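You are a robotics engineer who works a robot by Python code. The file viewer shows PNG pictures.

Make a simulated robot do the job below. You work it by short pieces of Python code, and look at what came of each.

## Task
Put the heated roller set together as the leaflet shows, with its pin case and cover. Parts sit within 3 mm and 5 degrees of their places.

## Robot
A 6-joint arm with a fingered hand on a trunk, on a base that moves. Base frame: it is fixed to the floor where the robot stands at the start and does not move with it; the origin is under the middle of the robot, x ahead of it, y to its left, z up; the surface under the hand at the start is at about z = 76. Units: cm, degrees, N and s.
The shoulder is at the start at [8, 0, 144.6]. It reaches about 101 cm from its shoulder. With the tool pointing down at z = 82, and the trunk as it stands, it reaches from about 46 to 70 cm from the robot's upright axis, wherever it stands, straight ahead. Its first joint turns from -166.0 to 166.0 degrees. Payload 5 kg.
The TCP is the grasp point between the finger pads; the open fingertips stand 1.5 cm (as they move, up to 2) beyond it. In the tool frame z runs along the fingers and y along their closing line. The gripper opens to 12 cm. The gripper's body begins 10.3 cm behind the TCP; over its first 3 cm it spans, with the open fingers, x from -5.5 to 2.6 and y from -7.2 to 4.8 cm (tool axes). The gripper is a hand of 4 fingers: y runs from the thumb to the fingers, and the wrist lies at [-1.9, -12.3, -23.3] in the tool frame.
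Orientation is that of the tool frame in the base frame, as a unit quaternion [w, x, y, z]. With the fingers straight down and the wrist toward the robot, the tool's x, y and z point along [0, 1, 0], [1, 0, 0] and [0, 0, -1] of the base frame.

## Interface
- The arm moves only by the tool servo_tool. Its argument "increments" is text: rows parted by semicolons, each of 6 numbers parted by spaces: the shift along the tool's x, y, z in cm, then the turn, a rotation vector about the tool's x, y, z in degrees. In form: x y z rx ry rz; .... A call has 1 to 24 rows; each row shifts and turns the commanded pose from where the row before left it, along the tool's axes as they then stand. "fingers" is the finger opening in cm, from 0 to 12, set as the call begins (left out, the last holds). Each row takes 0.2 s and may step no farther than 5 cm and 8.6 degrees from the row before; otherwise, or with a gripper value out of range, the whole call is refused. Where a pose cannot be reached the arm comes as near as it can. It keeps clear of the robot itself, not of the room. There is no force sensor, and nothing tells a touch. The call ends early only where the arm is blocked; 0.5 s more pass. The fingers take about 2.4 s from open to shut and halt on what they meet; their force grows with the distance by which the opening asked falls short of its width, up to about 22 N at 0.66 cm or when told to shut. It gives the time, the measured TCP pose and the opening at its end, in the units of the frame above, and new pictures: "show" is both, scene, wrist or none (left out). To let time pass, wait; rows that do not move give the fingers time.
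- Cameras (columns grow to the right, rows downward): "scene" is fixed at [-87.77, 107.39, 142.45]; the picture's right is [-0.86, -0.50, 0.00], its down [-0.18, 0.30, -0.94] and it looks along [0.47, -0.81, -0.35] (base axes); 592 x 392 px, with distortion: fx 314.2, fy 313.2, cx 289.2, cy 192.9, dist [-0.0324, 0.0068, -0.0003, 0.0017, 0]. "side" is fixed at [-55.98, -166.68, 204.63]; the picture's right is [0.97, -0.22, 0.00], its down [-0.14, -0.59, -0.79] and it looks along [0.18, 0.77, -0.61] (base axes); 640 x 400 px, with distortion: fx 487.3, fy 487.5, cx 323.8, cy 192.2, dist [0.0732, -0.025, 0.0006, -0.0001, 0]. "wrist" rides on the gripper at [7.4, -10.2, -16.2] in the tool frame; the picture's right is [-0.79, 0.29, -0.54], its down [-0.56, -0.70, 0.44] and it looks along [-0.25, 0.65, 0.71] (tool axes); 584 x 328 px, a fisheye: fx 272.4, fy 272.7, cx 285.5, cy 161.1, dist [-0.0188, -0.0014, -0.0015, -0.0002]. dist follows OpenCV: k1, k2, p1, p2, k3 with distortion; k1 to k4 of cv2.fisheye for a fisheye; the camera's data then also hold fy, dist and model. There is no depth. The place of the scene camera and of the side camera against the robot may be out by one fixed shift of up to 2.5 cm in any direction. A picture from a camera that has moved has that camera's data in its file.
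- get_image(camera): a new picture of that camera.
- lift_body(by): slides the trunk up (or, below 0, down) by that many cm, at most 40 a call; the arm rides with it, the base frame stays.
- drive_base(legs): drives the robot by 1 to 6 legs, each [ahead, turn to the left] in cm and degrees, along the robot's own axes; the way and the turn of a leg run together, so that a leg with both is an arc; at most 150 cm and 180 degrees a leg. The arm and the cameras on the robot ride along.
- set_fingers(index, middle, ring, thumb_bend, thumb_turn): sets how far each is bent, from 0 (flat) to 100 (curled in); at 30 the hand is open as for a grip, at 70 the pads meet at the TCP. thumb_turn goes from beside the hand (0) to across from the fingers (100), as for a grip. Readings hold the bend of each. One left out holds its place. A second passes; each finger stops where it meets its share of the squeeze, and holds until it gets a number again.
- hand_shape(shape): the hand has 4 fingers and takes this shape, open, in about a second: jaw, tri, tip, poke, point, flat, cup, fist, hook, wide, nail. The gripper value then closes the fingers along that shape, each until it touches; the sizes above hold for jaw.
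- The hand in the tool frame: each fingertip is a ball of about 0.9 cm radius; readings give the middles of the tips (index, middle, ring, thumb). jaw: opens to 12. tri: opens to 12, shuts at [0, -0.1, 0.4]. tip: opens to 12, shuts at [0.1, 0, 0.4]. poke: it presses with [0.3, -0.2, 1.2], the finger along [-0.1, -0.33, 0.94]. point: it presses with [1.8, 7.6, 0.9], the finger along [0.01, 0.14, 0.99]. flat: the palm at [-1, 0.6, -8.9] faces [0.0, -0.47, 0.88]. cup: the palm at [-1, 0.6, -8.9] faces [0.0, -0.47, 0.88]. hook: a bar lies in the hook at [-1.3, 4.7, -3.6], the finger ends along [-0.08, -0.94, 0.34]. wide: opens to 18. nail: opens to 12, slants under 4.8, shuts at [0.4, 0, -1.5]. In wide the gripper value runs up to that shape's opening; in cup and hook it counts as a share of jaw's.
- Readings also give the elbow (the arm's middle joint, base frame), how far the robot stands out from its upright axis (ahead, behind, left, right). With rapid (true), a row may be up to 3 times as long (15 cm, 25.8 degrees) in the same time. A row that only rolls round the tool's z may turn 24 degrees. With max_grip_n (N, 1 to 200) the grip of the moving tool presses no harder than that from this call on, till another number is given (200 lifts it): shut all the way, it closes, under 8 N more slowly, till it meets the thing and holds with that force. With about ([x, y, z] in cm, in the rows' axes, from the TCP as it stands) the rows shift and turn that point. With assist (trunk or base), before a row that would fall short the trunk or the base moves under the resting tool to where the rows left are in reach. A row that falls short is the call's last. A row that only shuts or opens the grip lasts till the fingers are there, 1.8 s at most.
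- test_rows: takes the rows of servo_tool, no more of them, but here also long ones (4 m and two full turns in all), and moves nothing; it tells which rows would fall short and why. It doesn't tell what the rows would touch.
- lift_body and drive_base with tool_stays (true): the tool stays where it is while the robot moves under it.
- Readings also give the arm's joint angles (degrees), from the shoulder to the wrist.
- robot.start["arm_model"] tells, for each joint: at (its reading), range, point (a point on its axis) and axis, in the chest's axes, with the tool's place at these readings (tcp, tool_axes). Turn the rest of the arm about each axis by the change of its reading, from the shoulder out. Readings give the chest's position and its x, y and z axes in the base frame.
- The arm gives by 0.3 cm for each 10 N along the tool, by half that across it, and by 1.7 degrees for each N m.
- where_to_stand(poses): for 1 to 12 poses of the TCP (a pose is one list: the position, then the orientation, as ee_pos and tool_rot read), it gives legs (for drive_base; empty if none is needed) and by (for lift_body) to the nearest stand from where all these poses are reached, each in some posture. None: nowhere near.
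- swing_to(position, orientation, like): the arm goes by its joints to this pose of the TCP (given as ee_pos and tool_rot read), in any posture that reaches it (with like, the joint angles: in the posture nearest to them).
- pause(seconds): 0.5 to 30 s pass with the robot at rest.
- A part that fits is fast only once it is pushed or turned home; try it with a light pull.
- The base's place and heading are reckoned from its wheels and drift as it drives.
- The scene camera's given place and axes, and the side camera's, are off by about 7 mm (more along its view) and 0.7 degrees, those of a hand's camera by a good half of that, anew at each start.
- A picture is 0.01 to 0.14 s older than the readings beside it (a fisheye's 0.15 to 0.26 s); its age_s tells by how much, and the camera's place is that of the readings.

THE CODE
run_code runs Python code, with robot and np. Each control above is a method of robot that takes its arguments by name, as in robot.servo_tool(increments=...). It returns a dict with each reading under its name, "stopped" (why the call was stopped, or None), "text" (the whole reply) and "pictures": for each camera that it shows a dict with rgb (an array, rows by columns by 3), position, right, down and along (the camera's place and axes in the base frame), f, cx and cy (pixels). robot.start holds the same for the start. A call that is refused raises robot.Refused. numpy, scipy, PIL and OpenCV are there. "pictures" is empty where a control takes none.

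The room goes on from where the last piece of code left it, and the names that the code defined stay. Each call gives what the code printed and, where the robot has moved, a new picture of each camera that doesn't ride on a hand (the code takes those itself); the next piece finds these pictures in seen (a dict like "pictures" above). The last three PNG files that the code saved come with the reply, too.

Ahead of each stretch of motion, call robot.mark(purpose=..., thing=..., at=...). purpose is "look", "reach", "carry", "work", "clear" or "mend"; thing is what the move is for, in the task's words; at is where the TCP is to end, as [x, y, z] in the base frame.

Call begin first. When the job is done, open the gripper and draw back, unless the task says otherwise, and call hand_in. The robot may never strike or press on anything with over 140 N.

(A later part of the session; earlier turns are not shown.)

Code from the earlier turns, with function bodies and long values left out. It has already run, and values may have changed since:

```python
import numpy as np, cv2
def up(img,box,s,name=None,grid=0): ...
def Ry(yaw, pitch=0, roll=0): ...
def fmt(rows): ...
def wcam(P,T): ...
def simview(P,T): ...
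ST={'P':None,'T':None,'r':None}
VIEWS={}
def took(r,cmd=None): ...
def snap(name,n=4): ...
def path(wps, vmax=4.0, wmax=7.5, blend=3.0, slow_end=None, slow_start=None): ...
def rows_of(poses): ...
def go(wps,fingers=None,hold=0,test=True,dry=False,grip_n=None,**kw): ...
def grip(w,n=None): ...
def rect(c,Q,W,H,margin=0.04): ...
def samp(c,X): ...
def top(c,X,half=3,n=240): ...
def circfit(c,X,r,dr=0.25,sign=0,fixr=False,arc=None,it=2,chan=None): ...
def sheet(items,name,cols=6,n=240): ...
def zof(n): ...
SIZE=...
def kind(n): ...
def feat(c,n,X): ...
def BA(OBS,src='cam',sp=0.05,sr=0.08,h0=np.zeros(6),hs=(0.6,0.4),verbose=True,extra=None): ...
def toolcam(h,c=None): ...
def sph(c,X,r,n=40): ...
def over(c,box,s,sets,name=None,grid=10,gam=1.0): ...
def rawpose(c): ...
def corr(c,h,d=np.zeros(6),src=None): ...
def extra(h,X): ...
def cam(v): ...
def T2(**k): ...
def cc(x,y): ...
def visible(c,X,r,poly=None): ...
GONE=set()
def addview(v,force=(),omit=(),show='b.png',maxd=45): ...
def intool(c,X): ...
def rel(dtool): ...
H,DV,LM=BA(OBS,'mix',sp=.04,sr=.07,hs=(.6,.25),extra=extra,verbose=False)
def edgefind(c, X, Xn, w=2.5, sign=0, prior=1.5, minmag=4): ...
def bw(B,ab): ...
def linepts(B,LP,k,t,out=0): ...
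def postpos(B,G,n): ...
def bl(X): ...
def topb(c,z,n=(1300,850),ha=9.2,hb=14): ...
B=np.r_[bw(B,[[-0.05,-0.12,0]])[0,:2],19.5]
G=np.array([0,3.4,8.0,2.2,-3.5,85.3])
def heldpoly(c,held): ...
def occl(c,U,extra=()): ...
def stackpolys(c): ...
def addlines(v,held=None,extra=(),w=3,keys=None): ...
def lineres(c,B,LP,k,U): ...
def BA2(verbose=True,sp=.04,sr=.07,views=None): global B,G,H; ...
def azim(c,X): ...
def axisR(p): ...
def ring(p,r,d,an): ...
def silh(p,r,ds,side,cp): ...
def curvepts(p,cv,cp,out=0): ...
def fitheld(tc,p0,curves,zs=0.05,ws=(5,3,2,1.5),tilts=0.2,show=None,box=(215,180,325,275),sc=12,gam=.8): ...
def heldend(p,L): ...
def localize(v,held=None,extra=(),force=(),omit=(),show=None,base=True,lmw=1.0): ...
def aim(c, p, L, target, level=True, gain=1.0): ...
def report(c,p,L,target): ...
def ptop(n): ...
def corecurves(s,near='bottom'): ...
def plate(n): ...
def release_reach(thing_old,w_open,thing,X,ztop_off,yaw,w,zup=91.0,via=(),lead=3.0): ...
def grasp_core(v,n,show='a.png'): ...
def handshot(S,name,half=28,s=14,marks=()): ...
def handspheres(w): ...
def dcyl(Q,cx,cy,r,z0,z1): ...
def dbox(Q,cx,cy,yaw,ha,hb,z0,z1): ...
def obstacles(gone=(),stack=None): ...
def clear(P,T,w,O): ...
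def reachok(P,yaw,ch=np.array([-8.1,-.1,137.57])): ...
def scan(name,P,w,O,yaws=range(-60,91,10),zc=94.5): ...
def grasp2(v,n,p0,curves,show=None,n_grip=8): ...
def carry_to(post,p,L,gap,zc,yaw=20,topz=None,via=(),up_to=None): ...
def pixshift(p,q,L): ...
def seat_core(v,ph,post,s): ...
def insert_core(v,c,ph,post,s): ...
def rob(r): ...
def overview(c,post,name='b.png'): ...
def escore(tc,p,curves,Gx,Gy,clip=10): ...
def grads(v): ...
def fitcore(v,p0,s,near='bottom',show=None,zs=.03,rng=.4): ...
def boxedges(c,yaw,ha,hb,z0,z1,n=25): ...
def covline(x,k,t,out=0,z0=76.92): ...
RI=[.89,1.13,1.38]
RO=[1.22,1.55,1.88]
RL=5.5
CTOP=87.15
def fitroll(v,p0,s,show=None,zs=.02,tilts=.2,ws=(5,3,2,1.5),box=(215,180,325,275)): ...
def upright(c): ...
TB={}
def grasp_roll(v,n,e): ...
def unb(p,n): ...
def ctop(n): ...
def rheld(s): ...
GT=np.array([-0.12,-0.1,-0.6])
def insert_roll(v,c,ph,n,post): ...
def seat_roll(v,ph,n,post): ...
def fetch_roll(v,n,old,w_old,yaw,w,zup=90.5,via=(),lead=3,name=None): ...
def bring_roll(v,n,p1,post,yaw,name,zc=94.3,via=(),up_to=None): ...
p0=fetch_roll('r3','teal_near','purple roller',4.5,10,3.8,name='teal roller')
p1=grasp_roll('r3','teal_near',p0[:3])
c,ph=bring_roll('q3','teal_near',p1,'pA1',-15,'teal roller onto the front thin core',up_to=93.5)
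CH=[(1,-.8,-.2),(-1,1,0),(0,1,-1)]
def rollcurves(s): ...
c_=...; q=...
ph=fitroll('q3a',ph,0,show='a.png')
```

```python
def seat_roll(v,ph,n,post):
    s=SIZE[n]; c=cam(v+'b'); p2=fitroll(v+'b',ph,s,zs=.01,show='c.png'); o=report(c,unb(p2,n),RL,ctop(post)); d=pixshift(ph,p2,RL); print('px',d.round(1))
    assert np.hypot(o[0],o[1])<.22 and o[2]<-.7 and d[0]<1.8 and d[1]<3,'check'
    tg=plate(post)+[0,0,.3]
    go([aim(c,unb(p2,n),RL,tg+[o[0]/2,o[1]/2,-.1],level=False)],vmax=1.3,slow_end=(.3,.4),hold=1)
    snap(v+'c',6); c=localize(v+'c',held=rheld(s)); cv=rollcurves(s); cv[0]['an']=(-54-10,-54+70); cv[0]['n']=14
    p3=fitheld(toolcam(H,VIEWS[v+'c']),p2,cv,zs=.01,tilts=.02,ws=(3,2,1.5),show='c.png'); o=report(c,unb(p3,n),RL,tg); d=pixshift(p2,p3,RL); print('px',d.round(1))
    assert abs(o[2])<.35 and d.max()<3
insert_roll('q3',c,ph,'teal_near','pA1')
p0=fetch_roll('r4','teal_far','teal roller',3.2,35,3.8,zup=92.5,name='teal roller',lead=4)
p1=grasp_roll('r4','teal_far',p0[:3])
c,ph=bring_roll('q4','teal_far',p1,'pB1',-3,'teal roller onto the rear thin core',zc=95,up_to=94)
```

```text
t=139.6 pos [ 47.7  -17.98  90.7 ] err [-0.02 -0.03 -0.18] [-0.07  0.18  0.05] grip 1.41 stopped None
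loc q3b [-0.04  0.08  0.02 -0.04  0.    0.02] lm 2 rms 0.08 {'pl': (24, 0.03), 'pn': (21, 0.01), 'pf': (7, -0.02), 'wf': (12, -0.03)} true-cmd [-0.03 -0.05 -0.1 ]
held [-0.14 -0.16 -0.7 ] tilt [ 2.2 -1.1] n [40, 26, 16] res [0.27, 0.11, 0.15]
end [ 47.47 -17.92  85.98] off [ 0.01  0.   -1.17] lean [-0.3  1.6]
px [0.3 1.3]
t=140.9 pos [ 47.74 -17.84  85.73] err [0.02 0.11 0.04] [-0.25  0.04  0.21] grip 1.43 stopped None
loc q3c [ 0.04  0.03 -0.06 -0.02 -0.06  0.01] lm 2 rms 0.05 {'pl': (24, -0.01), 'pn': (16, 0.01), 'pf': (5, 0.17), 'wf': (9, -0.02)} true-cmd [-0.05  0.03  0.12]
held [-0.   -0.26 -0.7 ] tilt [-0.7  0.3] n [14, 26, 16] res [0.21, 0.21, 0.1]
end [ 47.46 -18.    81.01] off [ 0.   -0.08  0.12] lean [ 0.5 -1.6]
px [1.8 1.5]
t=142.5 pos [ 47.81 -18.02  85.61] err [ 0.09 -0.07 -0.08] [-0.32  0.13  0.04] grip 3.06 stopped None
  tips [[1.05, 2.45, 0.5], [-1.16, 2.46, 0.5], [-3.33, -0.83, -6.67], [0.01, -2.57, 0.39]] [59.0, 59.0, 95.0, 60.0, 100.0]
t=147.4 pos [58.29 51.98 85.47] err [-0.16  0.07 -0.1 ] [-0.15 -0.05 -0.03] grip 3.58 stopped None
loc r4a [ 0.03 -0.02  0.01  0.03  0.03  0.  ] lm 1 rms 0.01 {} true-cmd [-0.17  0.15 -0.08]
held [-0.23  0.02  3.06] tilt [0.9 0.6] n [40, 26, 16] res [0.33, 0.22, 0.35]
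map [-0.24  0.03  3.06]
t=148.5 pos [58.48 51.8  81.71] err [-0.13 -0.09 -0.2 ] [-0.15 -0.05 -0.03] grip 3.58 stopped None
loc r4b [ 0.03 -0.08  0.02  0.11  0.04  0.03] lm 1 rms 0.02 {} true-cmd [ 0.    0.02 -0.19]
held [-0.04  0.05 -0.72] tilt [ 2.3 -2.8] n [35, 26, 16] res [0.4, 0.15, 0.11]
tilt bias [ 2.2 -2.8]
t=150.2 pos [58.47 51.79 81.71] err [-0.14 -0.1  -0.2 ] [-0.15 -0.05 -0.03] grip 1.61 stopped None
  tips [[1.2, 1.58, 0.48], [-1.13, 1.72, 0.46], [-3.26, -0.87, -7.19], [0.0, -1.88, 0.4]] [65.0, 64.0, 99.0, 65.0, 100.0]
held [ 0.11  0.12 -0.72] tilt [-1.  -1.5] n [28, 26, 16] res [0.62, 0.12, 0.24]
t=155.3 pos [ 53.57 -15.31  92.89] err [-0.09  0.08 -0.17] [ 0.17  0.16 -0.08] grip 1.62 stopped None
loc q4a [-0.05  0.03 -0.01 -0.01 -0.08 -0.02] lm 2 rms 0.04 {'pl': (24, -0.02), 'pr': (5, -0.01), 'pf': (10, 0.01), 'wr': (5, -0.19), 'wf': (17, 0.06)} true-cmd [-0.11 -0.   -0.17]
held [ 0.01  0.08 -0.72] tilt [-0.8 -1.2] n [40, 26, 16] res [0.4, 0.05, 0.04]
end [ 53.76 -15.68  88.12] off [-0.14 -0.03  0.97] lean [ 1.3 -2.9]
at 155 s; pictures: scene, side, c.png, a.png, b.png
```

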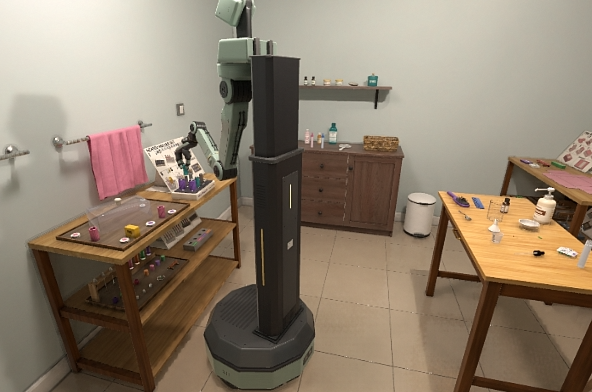

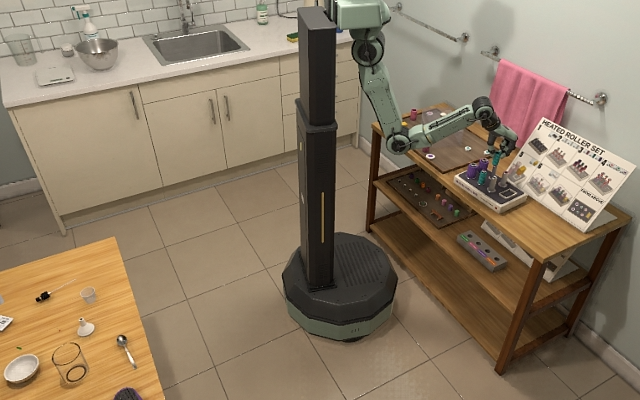

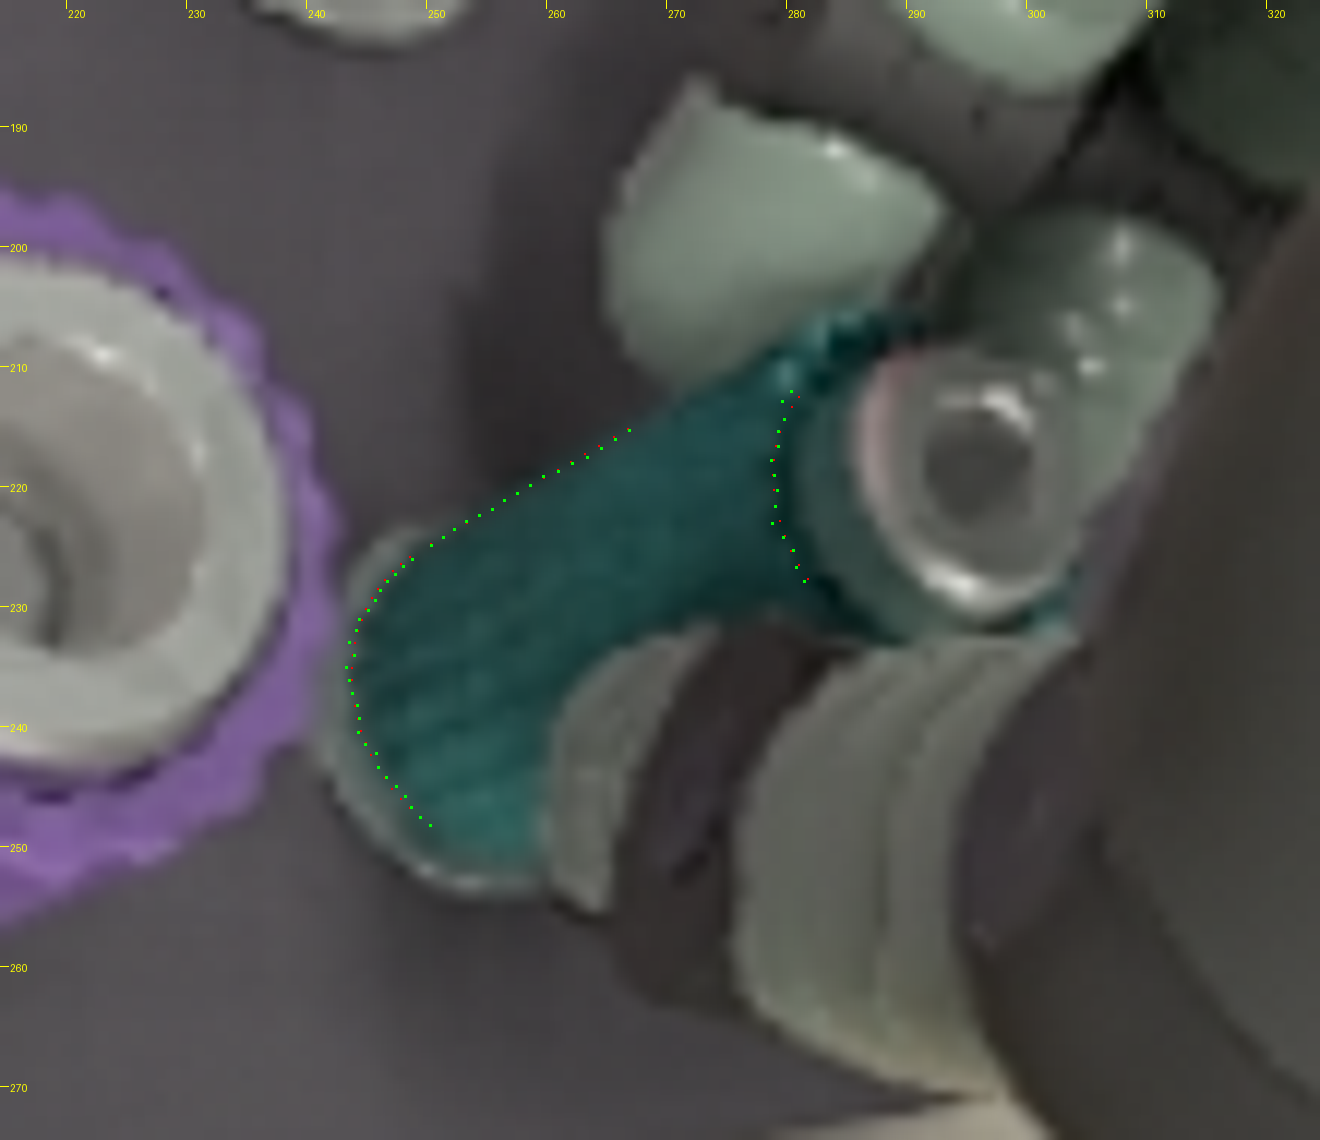

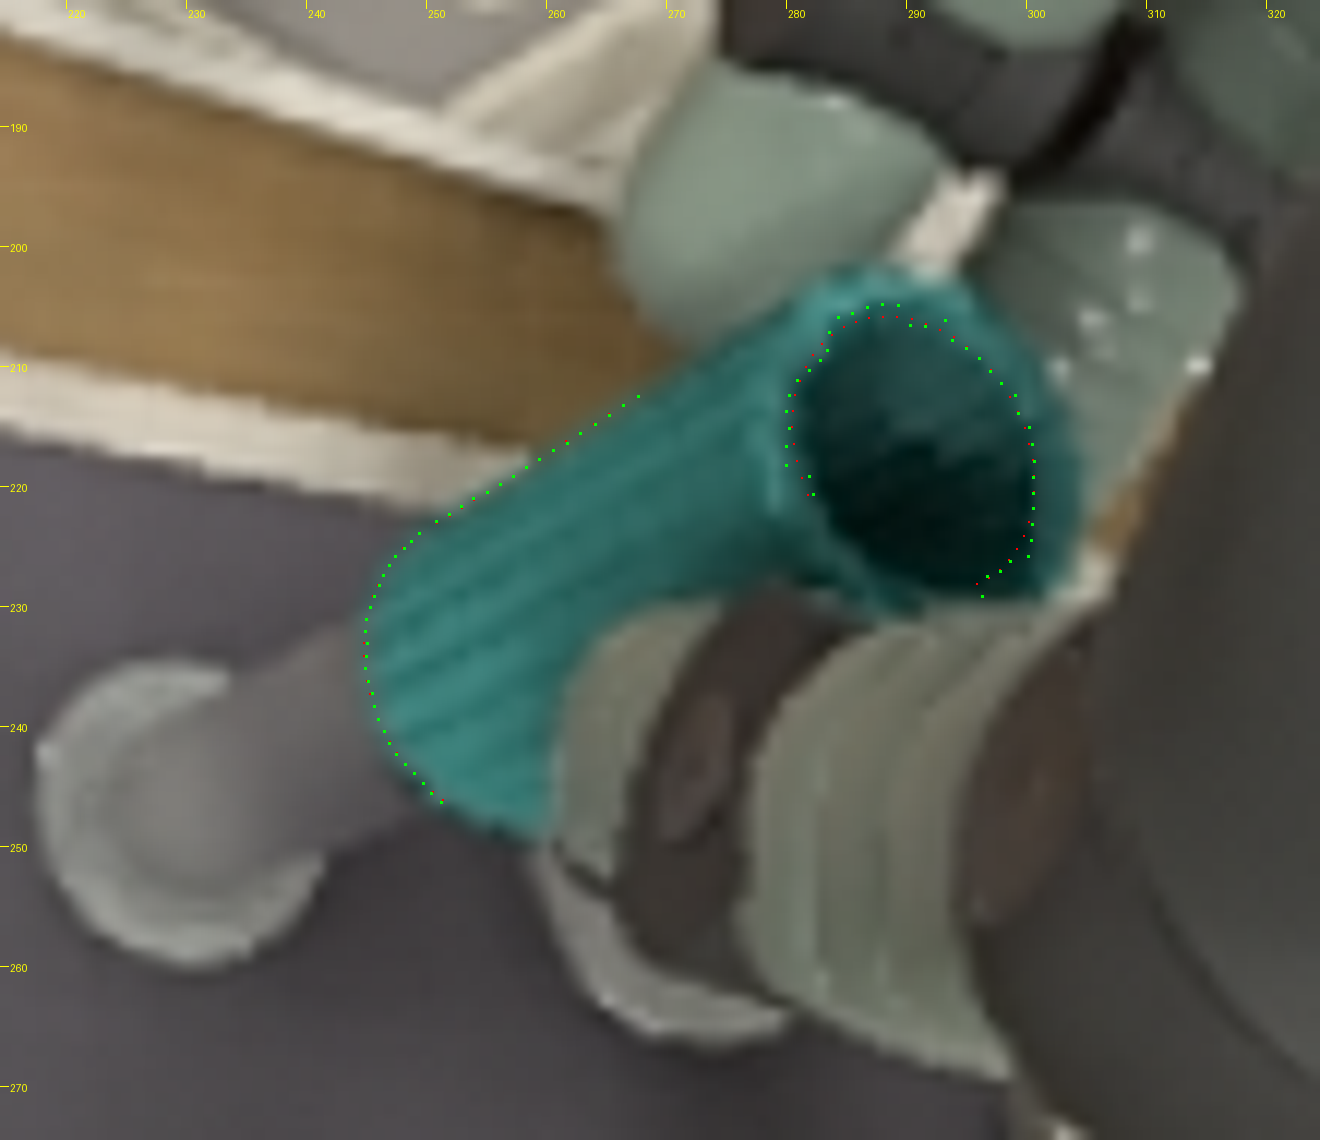

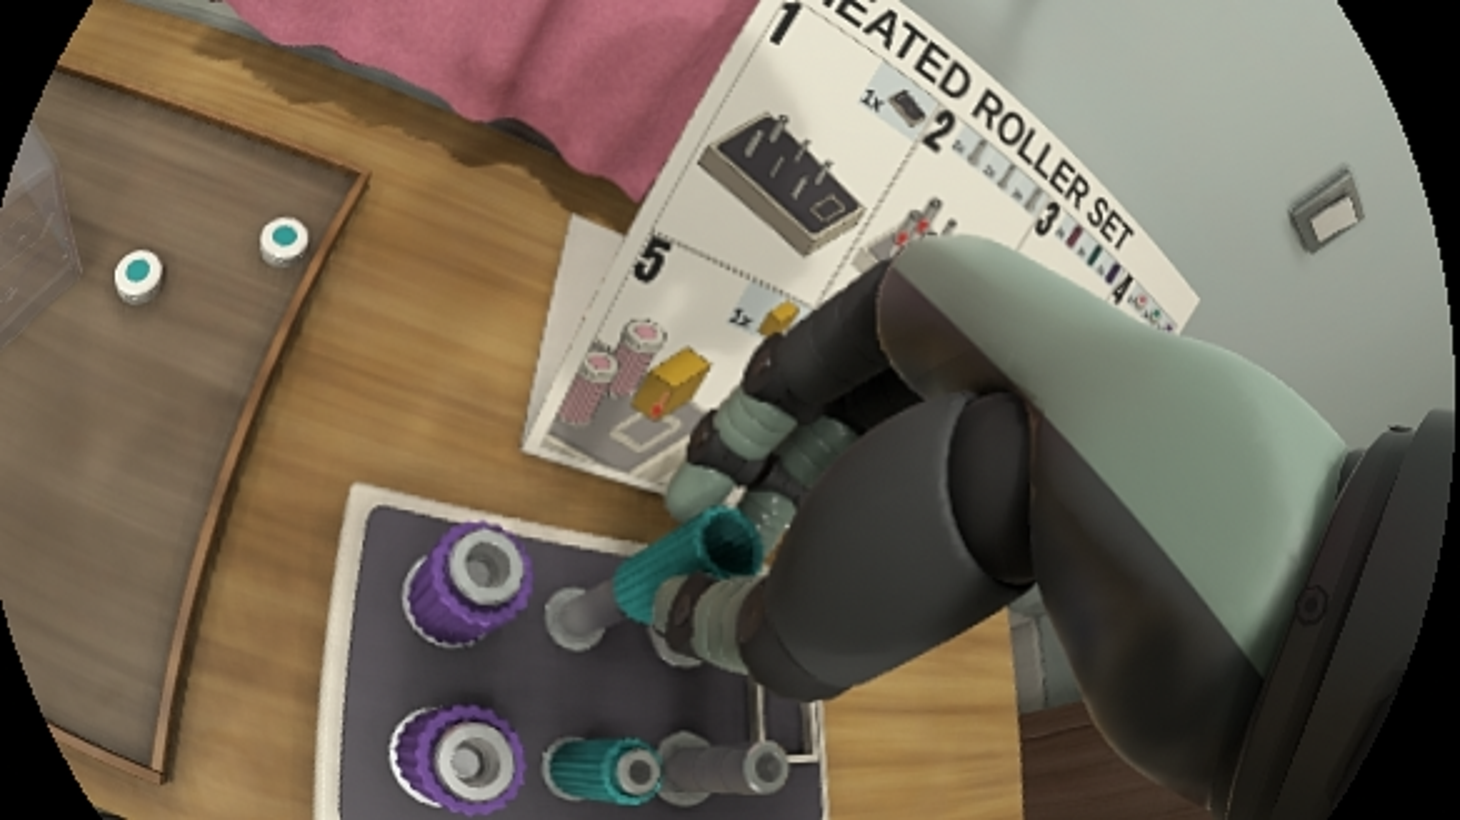

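```python
c_=cam('r4b'); q=fitroll('r4b',np.r_[intool(c_,LM['teal_far']),upright(c_)],0,ws=(3,2,1.5),show='b.png')
TBM=np.radians([.3,.3]); TB['teal_far']=TBM
report(c,unb(ph,'teal_far'),RL,ctop('pB1'))
t=np.linspace(0,2*np.pi,30); R_=np.c_[np.cos(t),np.sin(t),0*t]
over(c,(205,190,315,275),12,[(plate('pB1')+[0,0,.27]+R_*1.46,'lime'),(ctop('pB1')+R_*.8,'red'),(c['Pt']+c['Tt']@heldend(unb(ph,'teal_far'),RL)+R_*.89,'yellow')],'a.png')
```

```text
held [ 0.11 -0.15 -0.71] tilt [ 0.5 -0.2] n [37, 26, 16] res [0.67, 0.17, 0.1]
end [ 53.47 -15.48  88.12] off [-0.43  0.16  0.97] lean [-1.7 -0.9]
at 155 s; pictures: b.png, a.png
```

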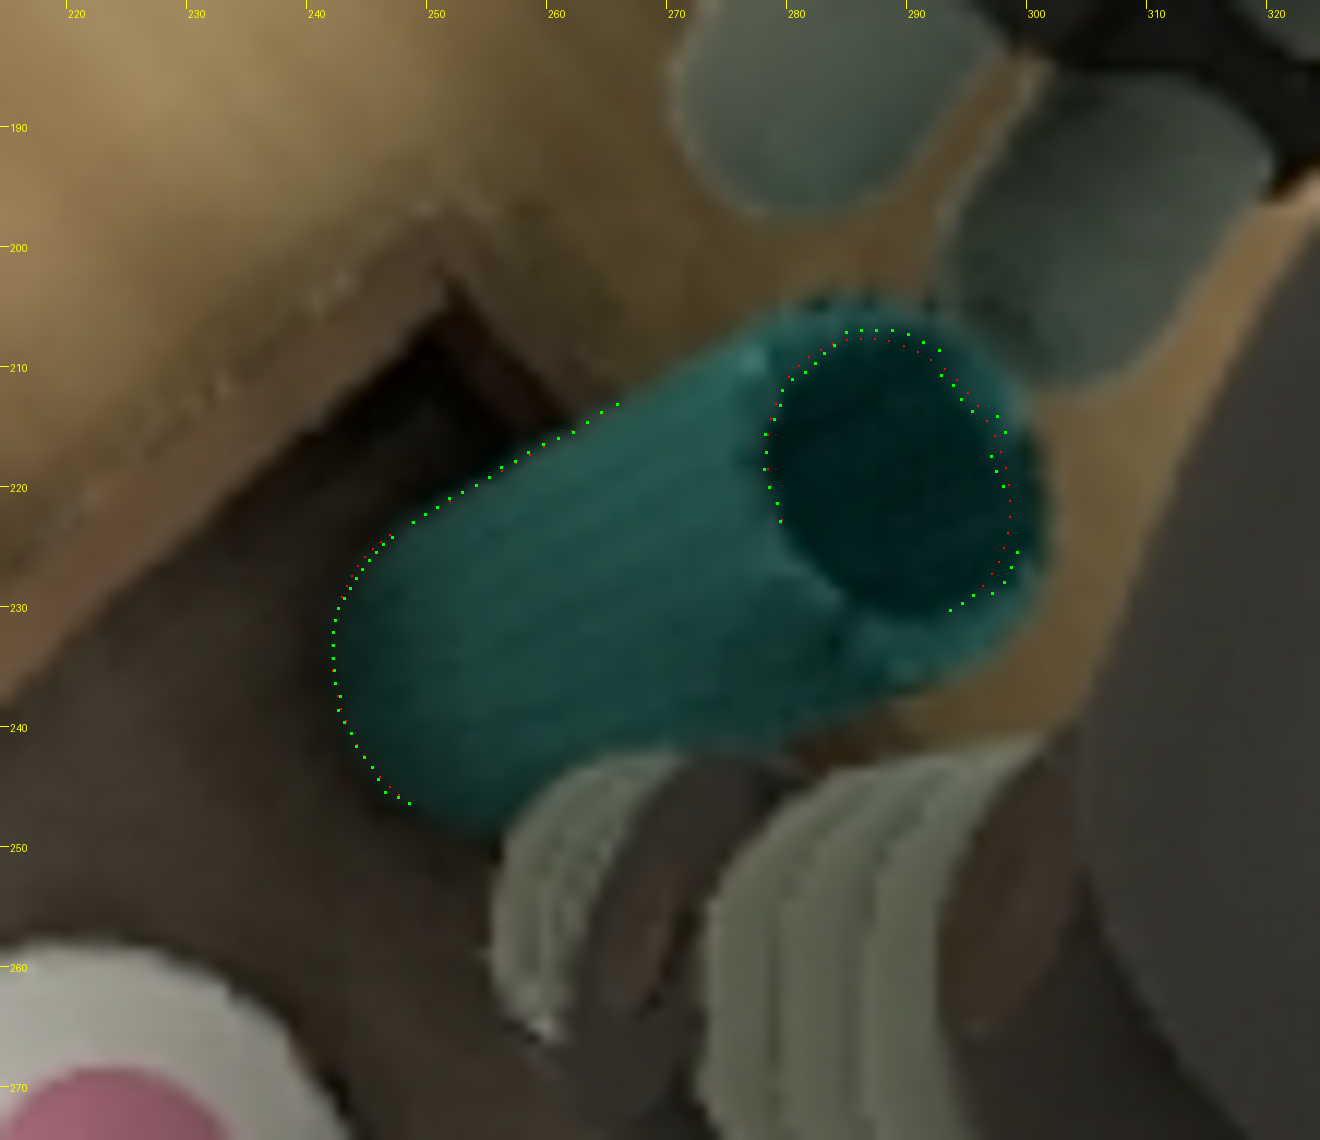

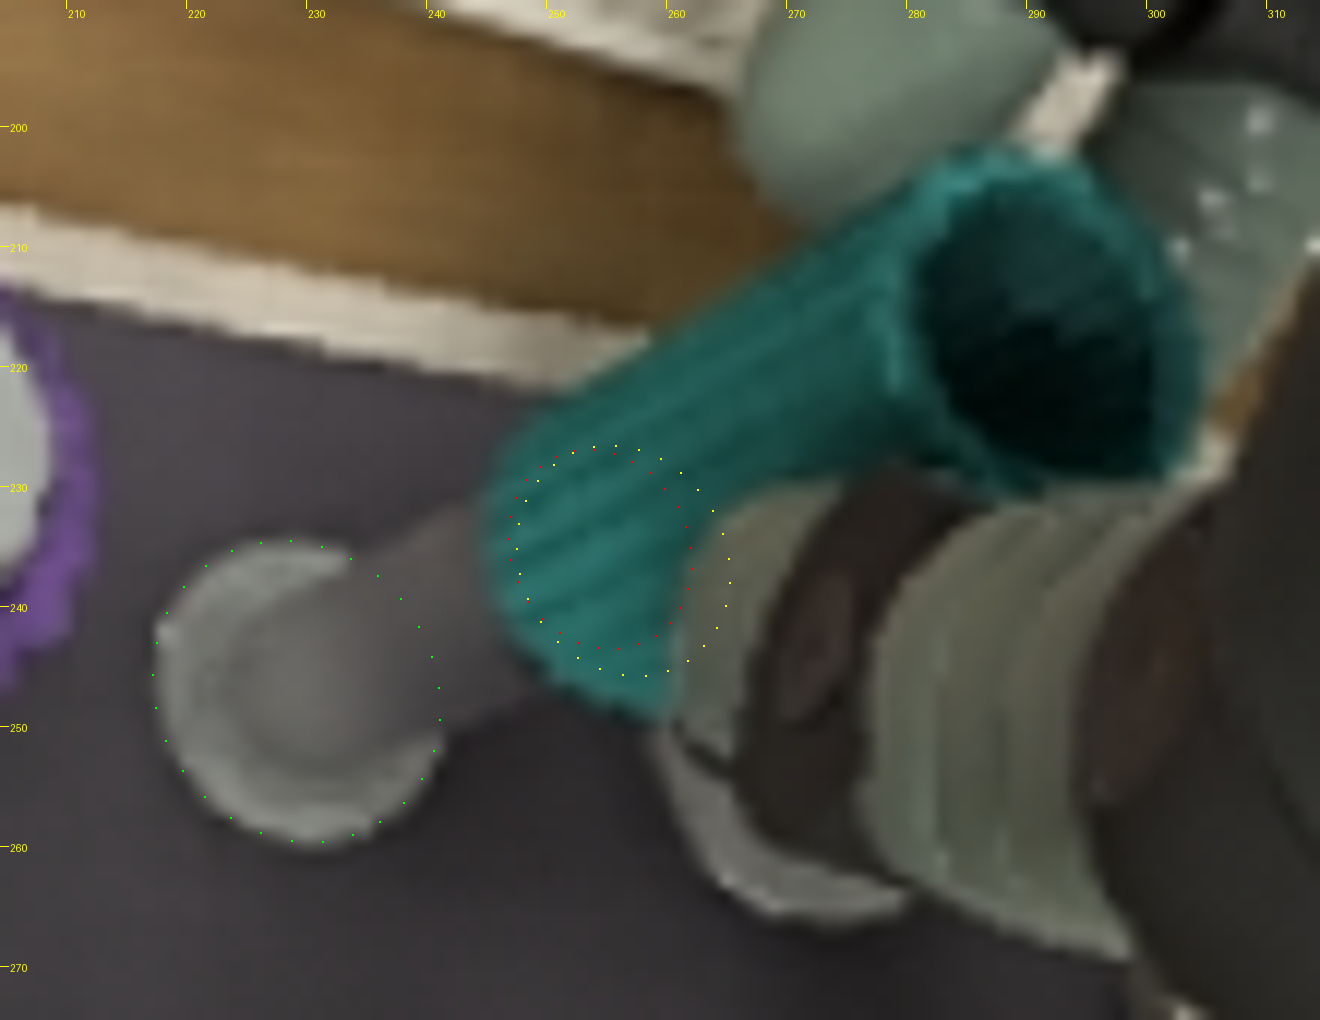

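```python
go([aim(c,unb(ph,'teal_far'),RL,ctop('pB1')+[0,0,.45])],vmax=.8,hold=2)
snap('q4a2',6); c=localize('q4a2',held=rheld(0)); ph=fitroll('q4a2',ph,0,ws=(2,1.5)); o=report(c,unb(ph,'teal_far'),RL,ctop('pB1'))
assert np.hypot(o[0],o[1])<.25
insert_roll('q4',c,ph,'teal_far','pB1')
def grasp_roll(v,n,e):
    s=SIZE[n]
    go([(rel(e-GT),ST['T'])],vmax=1.6,hold=2)
    snap(v+'b',6); c=localize(v+'b',base=False,omit=[n]); e=intool(c,LM[n])
    p0=fitroll(v+'b',np.r_[e,upright(c)],s,ws=(3,2,1.5)); b=p0[3:5]-upright(c); print('tilt bias',np.degrees(b).round(1))
    TB[n]=(b+TBM)/2 if np.linalg.norm(b-TBM)<np.radians(1.0) else TBM
    assert np.hypot(*(p0[:2]-GT[:2]))<.3
    grip(0,8); snap(v+'c',6); GONE.add(n)
    return fitroll(v+'c',p0,s,ws=(3,2,1.5))
p0=fetch_roll('r5','pink_near','teal roller',3.2,-19,4.2,name='pink roller')
up(VIEWS['r5a']['rgb'],(0,0,584,328),2.5,'b.png')
```

```text
t=156.0 pos [ 53.87 -15.54  92.41] err [-0.08  0.09 -0.13] [0.12 0.13 0.  ] grip 1.63 stopped None
loc q4a2 [-0.01  0.08 -0.01 -0.04 -0.03  0.02] lm 2 rms 0.04 {'pl': (23, -0.01), 'pr': (4, -0.09), 'pf': (9, -0.15), 'wf': (15, 0.05)} true-cmd [-0.06  0.05 -0.09]
held [ 0.    0.13 -0.72] tilt [-0.5 -2.1] n [40, 26, 16] res [0.42, 0.07, 0.09]
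end [ 53.9  -15.57  87.68] off [0.01 0.07 0.53] lean [-1.   0.3]
t=157.3 pos [ 53.73 -15.61  90.86] err [-0.13  0.07 -0.06] [ 0.13  0.06 -0.01] grip 1.49 stopped None
loc q4b [ 0.01  0.03 -0.04 -0.02 -0.01  0.  ] lm 2 rms 0.02 {'pl': (22, -0.02), 'pf': (8, -0.03), 'wf': (14, -0.02)} true-cmd [-0.09  0.01 -0.1 ]
held [-0.01  0.09 -0.72] tilt [-0.2 -1.6] n [39, 26, 16] res [0.36, 0.08, 0.09]
end [ 53.89 -15.67  86.04] off [-0.01 -0.03 -1.11] lean [0.7 0.3]
px [0.5 0.2]
t=159.0 pos [ 53.84 -15.46  85.71] err [-0.03  0.21  0.05] [-0.03 -0.1  -0.01] grip 1.49 stopped None
loc q4c [-0.01  0.02  0.02  0.03 -0.05  0.03] lm 2 rms 0.04 {'pl': (21, -0.05), 'pf': (6, -0.18), 'wf': (9, 0.05)} true-cmd [0.03 0.09 0.01]
held [ 0.04  0.07 -0.72] tilt [-1.8 -1.6] n [11, 26, 16] res [0.24, 0.18, 0.07]
end [ 54.   -15.68  80.9 ] off [ 0.1  -0.04  0.01] lean [ 0.7 -1.4]
px [0.6 1.2]
t=160.4 pos [ 53.87 -15.57  85.48] err [ 0.    0.1  -0.18] [ 0.05 -0.02 -0.17] grip 3.13 stopped None
  tips [[1.13, 2.54, 0.45], [-1.13, 2.63, 0.54], [-3.33, -0.74, -6.6], [0.04, -2.67, 0.43]] [59.0, 59.0, 96.0, 60.0, 100.0]
t=163.9 pos [37.25 16.63 85.41] err [-0.15 -0.03 -0.16] [-0.07  0.09  0.04] grip 3.84 stopped None
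loc r5a [-0.1   0.02 -0.08 -0.03  0.01 -0.12] lm 3 rms 0.14 {} true-cmd [-0.2  -0.09 -0.27]
held [0.16 0.13 2.86] tilt [0.7 0.7] n [40, 26, 16] res [0.45, 0.14, 0.18]
map [0.12 0.18 2.87]
at 164 s; pictures: scene, side, c.png, b.png
```

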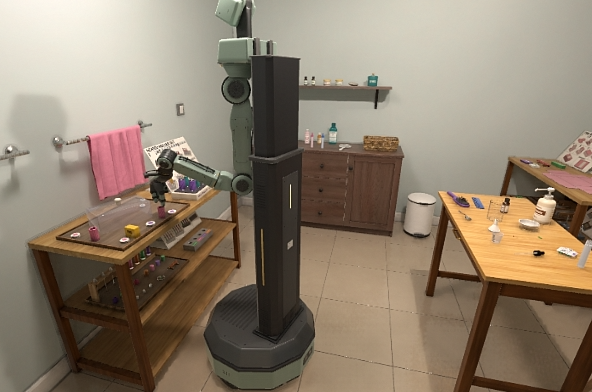

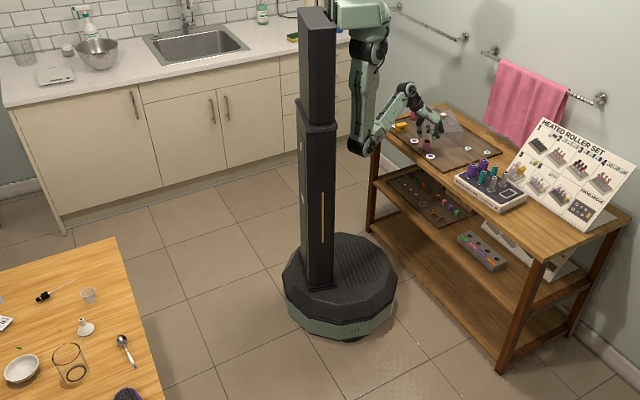

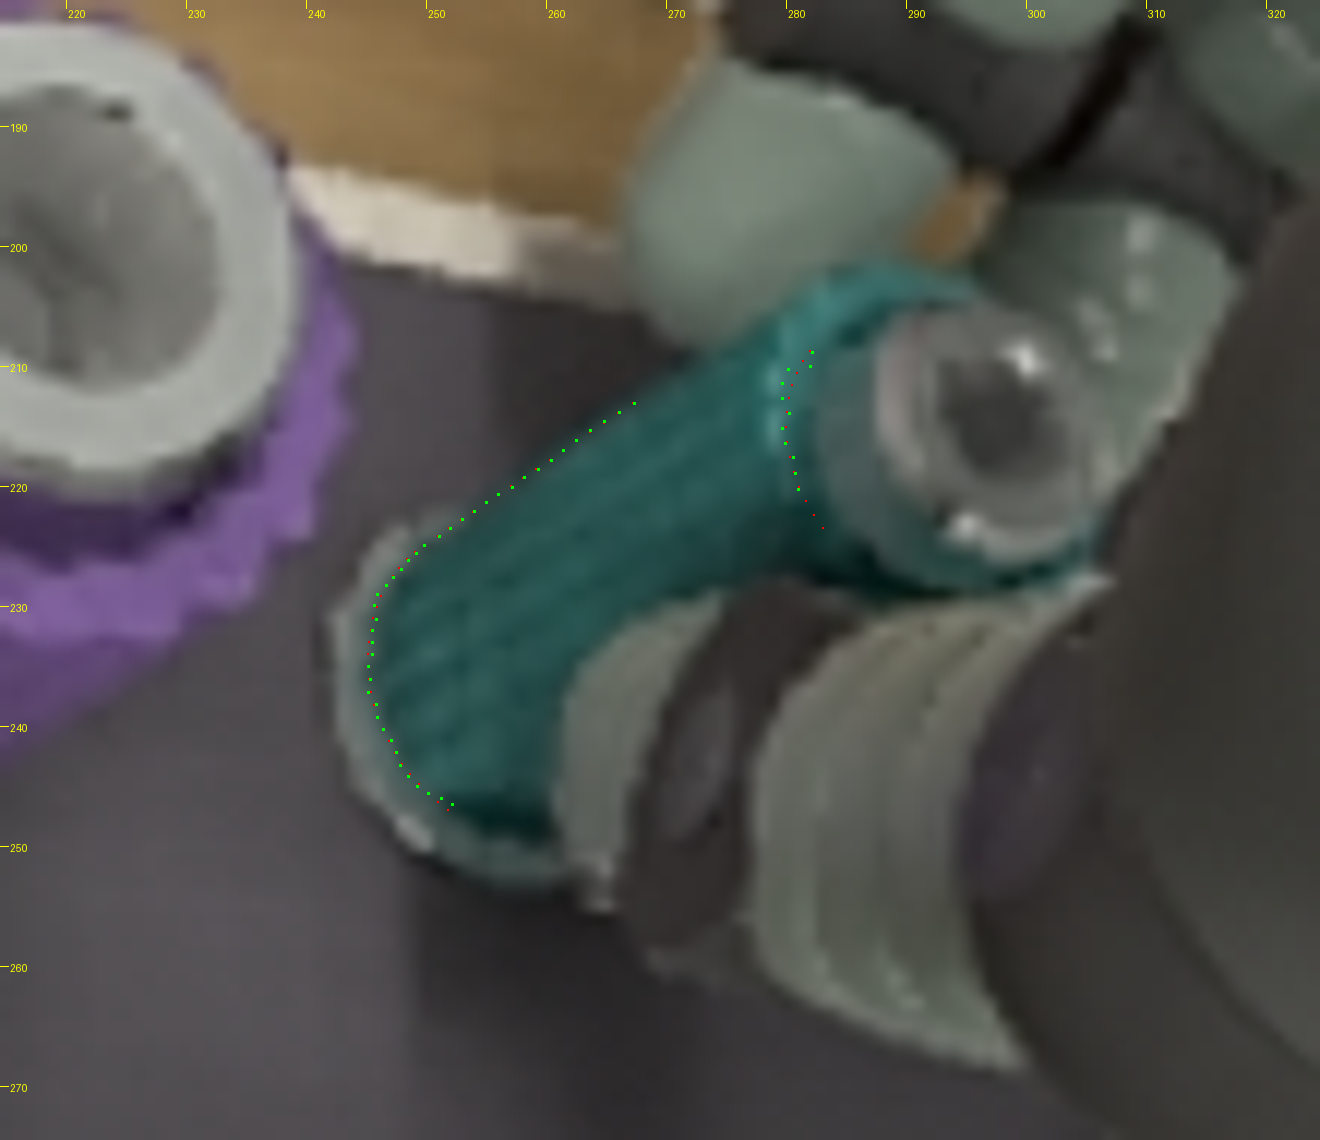

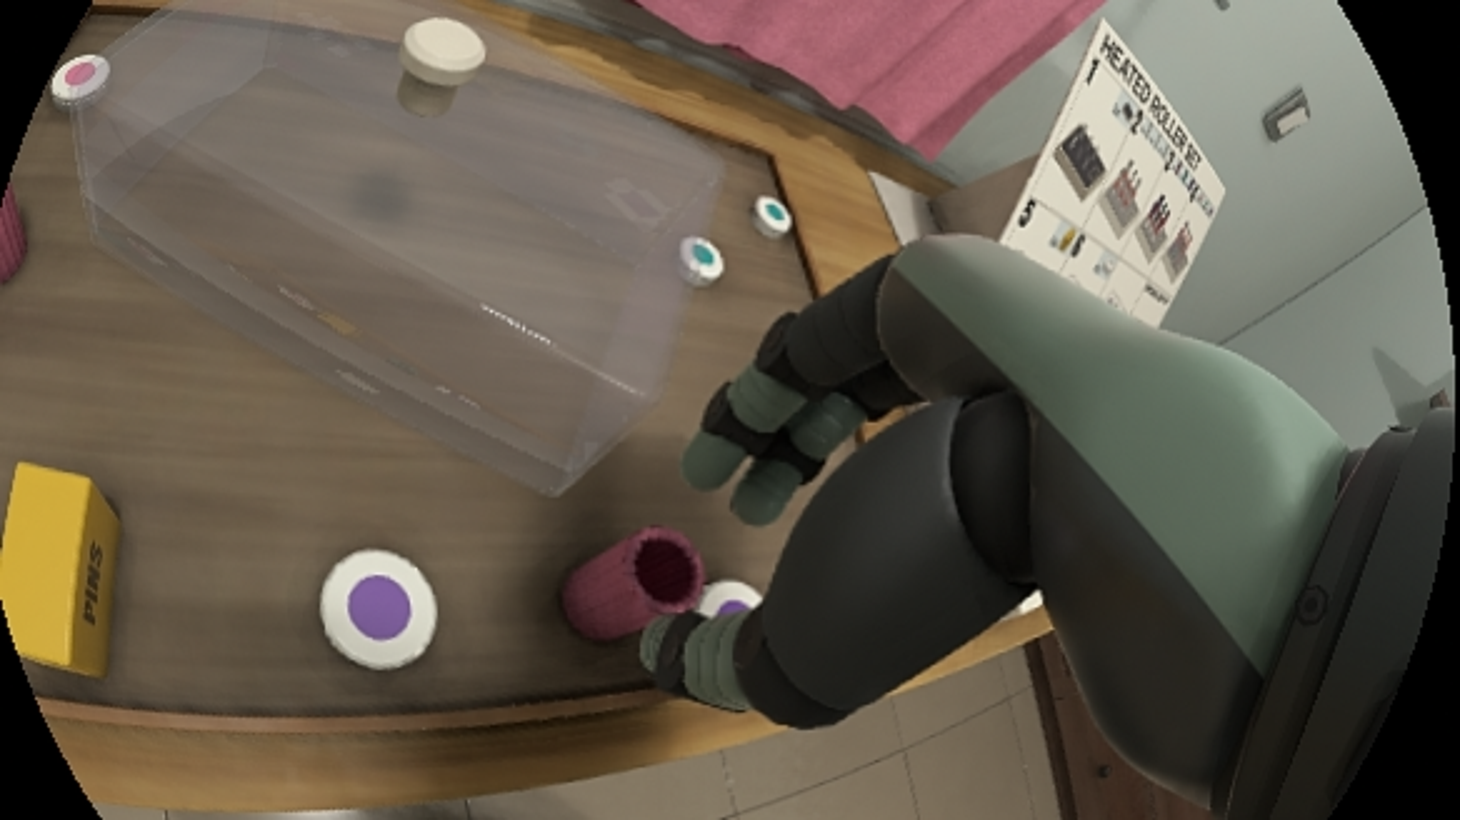

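```python
p1=grasp_roll('r5','pink_near',p0[:3])
c,ph=bring_roll('q5','pink_near',p1,'pA2',-28,'pink roller onto the front medium core',zc=94.3,up_to=92)
```

```text
t=165.0 pos [37.55 16.95 81.94] err [-0.16  0.11 -0.16] [ 0.03  0.16 -0.12] grip 3.84 stopped None
loc r5b [-0.03 -0.04  0.02  0.01 -0.02  0.03] lm 2 rms 0.01 {} true-cmd [-0.06 -0.01 -0.11]
held [-0.23 -0.14 -0.43] tilt [ 0.3 -0.5] n [40, 26, 16] res [0.48, 0.13, 0.06]
tilt bias [ 0.2 -0.6]
t=166.1 pos [37.54 16.95 81.96] err [-0.17  0.11 -0.14] [-0.16  0.03 -0.12] grip 2.26 stopped None
  tips [[1.2, 1.95, 0.52], [-1.0, 2.32, 0.48], [-3.33, -0.74, -6.6], [-0.01, -2.19, 0.44]] [63.0, 61.0, 95.0, 62.0, 100.0]
held [-0.26 -0.11 -0.43] tilt [ 0.3 -1.1] n [40, 26, 16] res [0.19, 0.18, 0.23]
t=170.1 pos [ 49.48 -23.11  93.22] err [-0.15 -0.07 -0.14] [-0.14 -0.22  0.26] grip 2.04 stopped None
loc q5a [ 0.04  0.08  0.01 -0.03 -0.09 -0.  ] lm 1 rms 0.2 {'pl': (24, 0.14), 'pr': (4, -0.13), 'pn': (32, 0.02), 'pf': (13, -0.17), 'wl': (28, -0.14), 'wr': (6, 0.15), 'wf': (27, 0.1)} true-cmd [-0.16 -0.07 -0.16]
held [-0.22  0.02 -0.42] tilt [2.4 0.3] n [40, 26, 16] res [0.28, 0.2, 0.26]
end [ 49.52 -23.15  88.13] off [0.19 0.06 0.98] lean [1.5 1.6]
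at 170 s; pictures: scene, side, a.png, b.png
```

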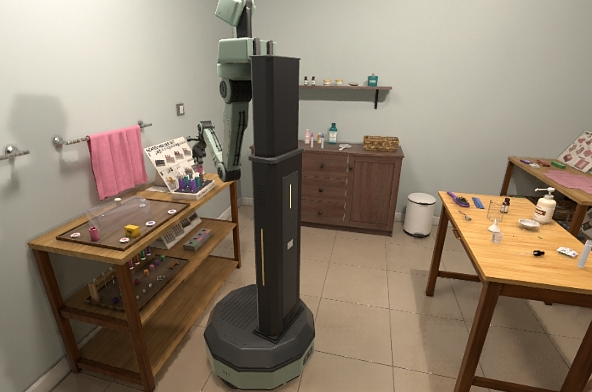

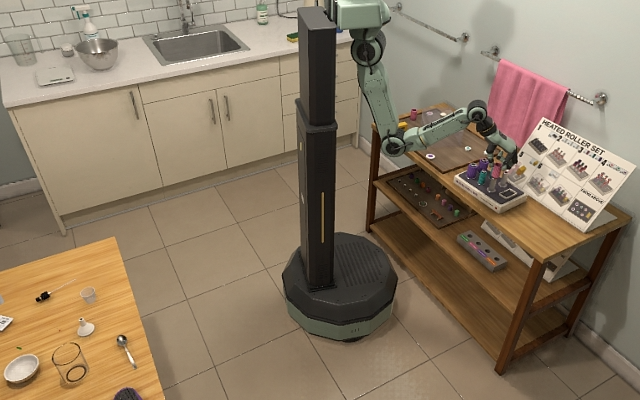

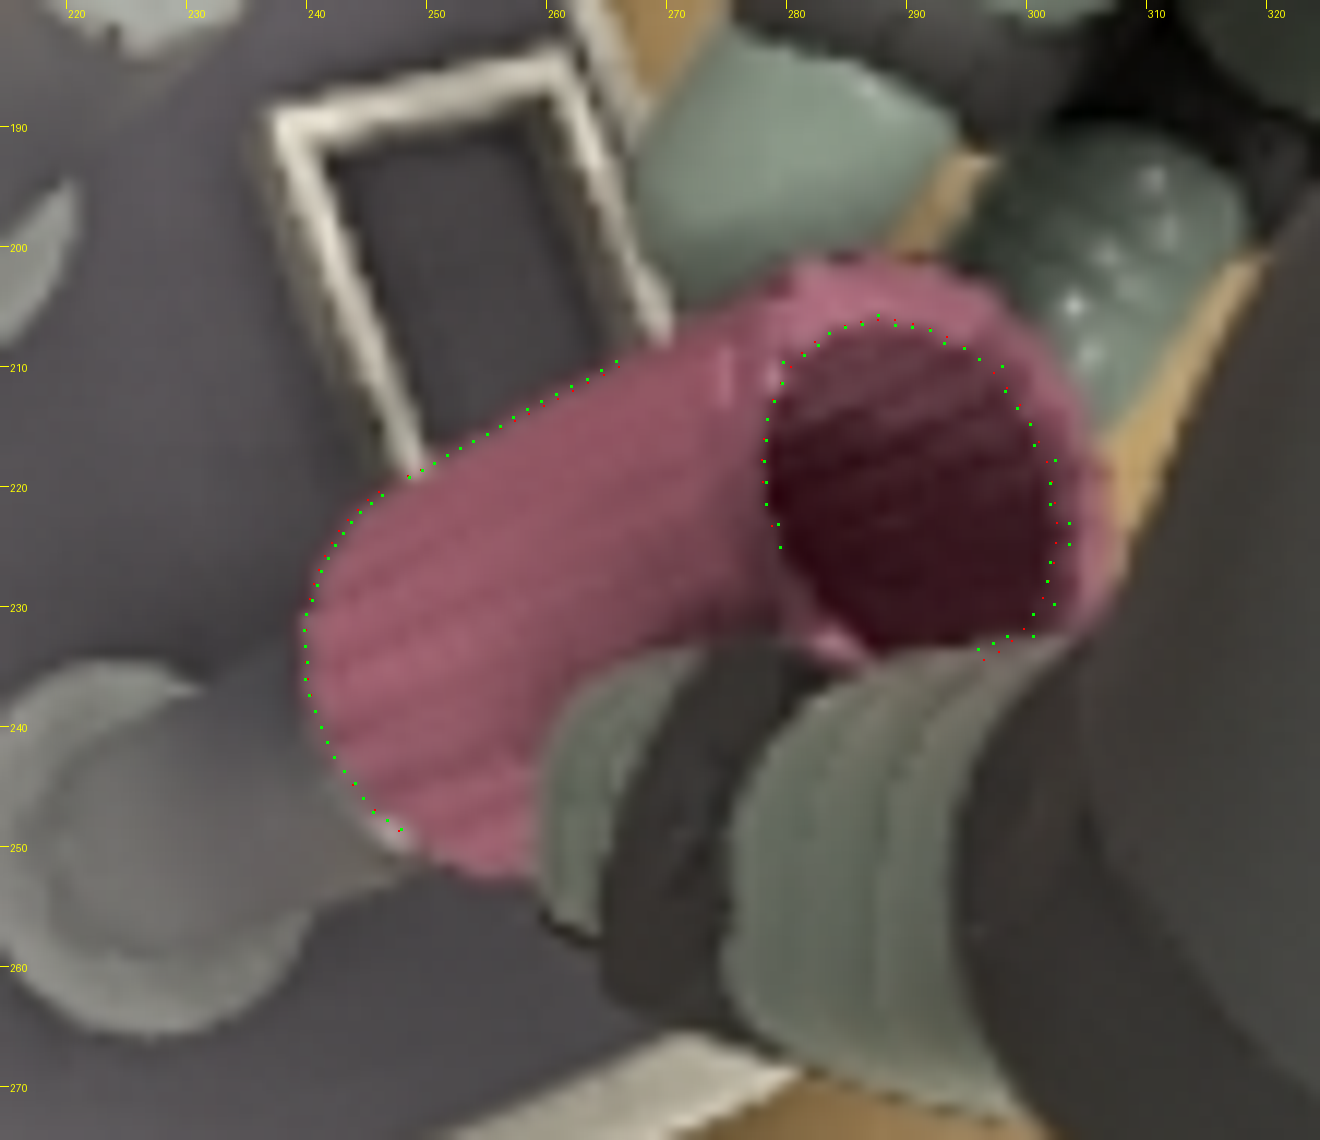

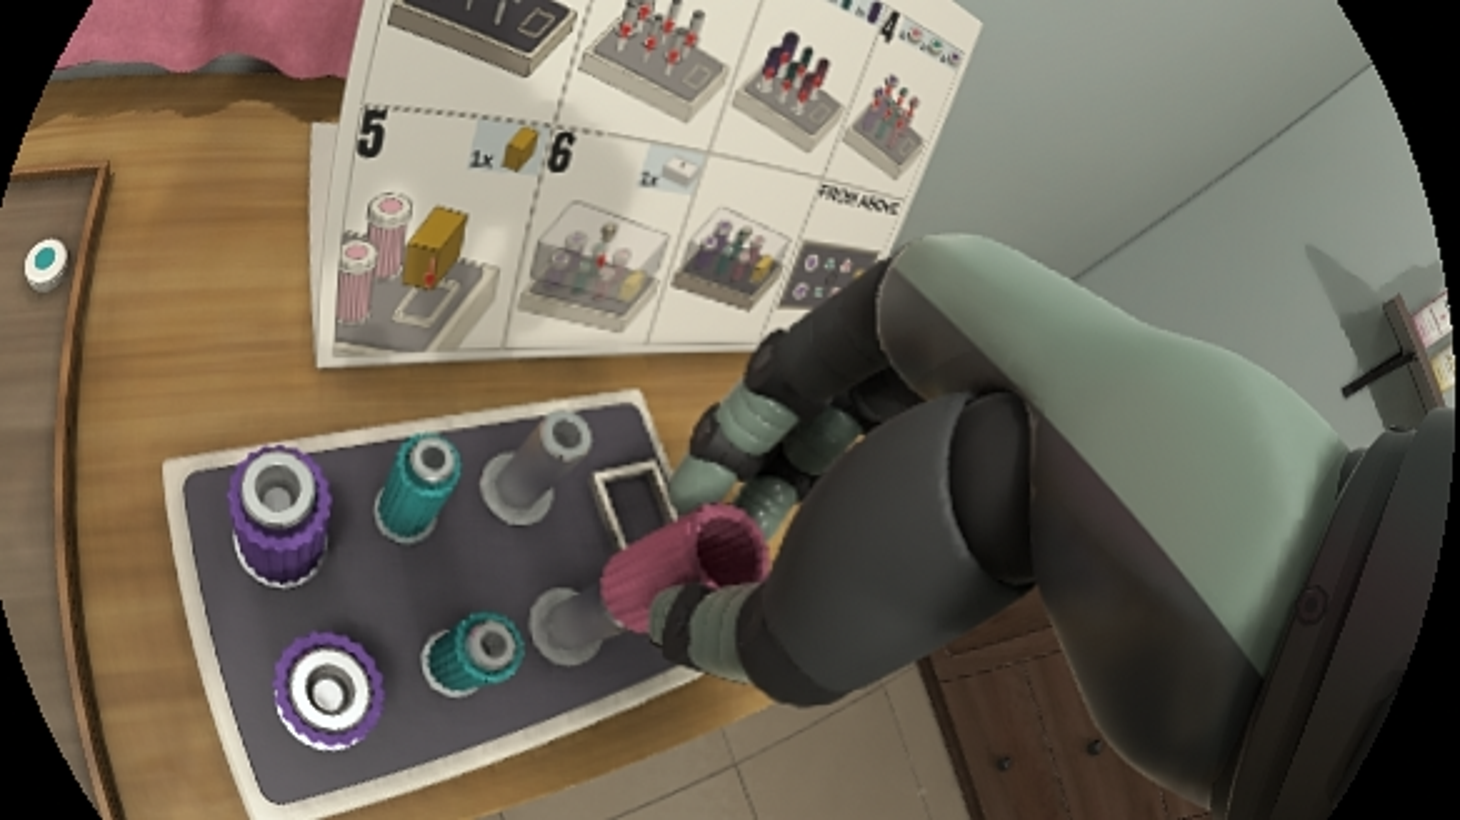

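```python
insert_roll('q5',c,ph,'pink_near','pA2')
BIAS=np.array([-0.05,0.0,-0.14])
p0=fetch_roll('r6','pink_l','pink roller',3.8,68,4.3,zup=92.5,via=[((43,22,93),Ry(30))],lead=4,name='pink roller')
p1=grasp_roll('r6','pink_l',p0[:3])
c,ph=bring_roll('q6','pink_l',p1,'pB2',-18,'pink roller onto the rear medium core',zc=94.5,up_to=94,via=[((43,25,94.5),Ry(40))])
```

```text
t=171.4 pos [ 49.5  -22.89  91.08] err [-0.07  0.07 -0.2 ] [0.02 0.11 0.16] grip 2.03 stopped None
loc q5b [ 0.05  0.02 -0.01 -0.06 -0.08  0.05] lm 1 rms 0.22 {'pl': (24, 0.11), 'pr': (4, -0.1), 'pn': (30, 0.03), 'pf': (14, -0.15), 'wl': (28, -0.11), 'wr': (6, 0.03), 'wf': (25, 0.11)} true-cmd [-0.13 -0.   -0.17]
held [-0.22  0.02 -0.42] tilt [2.5 0.4] n [40, 26, 16] res [0.3, 0.19, 0.27]
end [ 49.36 -23.14  86.04] off [ 0.03  0.08 -1.11] lean [-0.1  0.2]
px [0.1 0.2]
t=173.1 pos [ 49.29 -22.96  85.9 ] err [-0.26  0.04 -0.13] [-0.07  0.05  0.16] grip 2.16 stopped None
loc q5c [ 0.03  0.03 -0.07 -0.07 -0.    0.13] lm 0 rms 0.0 {'pl': (24, 0.07), 'pn': (23, 0.04), 'pf': (7, -0.18), 'wl': (27, -0.04), 'wf': (13, 0.01)} true-cmd [-0.27  0.07  0.05]
held [-0.01 -0.01 -0.42] tilt [-0.   0.1] n [12, 17, 16] res [0.24, 0.45, 0.12]
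end [ 49.14 -23.11  81.01] off [-0.19  0.1   0.12] lean [-1.5 -2. ]
px [2.6 0.7]
t=174.4 pos [ 49.31 -22.89  85.85] err [-0.24  0.11 -0.18] [0.02 0.11 0.16] grip 3.67 stopped None
  tips [[1.12, 2.81, 0.5], [-1.13, 2.92, 0.52], [-3.32, -0.84, -6.76], [0.01, -2.93, 0.4]] [57.0, 57.0, 96.0, 58.0, 100.0]
t=179.3 pos [42.91 46.97 85.48] err [-0.1  -0.11 -0.09] [ 0.13  0.09 -0.15] grip 4.01 stopped None
loc r6a [ 0.   -0.05 -0.    0.05  0.   -0.  ] lm 1 rms 0.01 {} true-cmd [-0.01 -0.06 -0.12]
held [0.11 0.06 3.02] tilt [-0.1 -0.8] n [40, 26, 16] res [0.54, 0.17, 0.13]
map [0.05 0.03 3.02]
t=180.4 pos [42.77 47.41 81.85] err [-0.09  0.1  -0.1 ] [ 0.13  0.09 -0.15] grip 4.01 stopped None
loc r6b [ 0.   -0.03 -0.    0.04  0.   -0.  ] lm 1 rms 0.01 {} true-cmd [-0.14  0.1  -0.09]
held [-0.29 -0.3  -0.57] tilt [0.2 0.2] n [40, 26, 16] res [0.46, 0.22, 0.08]
tilt bias [0.3 0.2]
t=181.9 pos [42.78 47.4  81.87] err [-0.08  0.09 -0.08] [ 0.13  0.09 -0.15] grip 2.34 stopped None
  tips [[1.2, 1.89, 0.45], [-1.14, 2.33, 0.52], [-3.32, -0.79, -7.13], [-0.02, -2.25, 0.37]] [64.0, 60.0, 98.0, 63.0, 100.0]
held [-0.29 -0.01 -0.57] tilt [ 1.5 -0.1] n [39, 26, 16] res [0.41, 0.22, 0.17]
t=187.0 pos [ 55.67 -20.63  92.97] err [-0.25  0.16 -0.25] [ 0.    0.   -0.07] grip 2.2 stopped None
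loc q6a [ 0.02  0.05  0.07 -0.09 -0.08  0.1 ] lm 1 rms 0.27 {'pl': (18, 0.08), 'pn': (6, 0.06), 'pf': (27, -0.06), 'wl': (20, -0.15), 'wr': (6, -0.0), 'wf': (40, 0.05)} true-cmd [-0.25  0.03 -0.19]
held [-0.33  0.02 -0.56] tilt [ 0.8 -0.2] n [40, 26, 16] res [0.35, 0.14, 0.15]
end [ 55.55 -21.02  88.09] off [-0.22 -0.08  0.94] lean [-0.3  0.6]
at 187 s; pictures: scene, side, c.png, a.png, b.png
```

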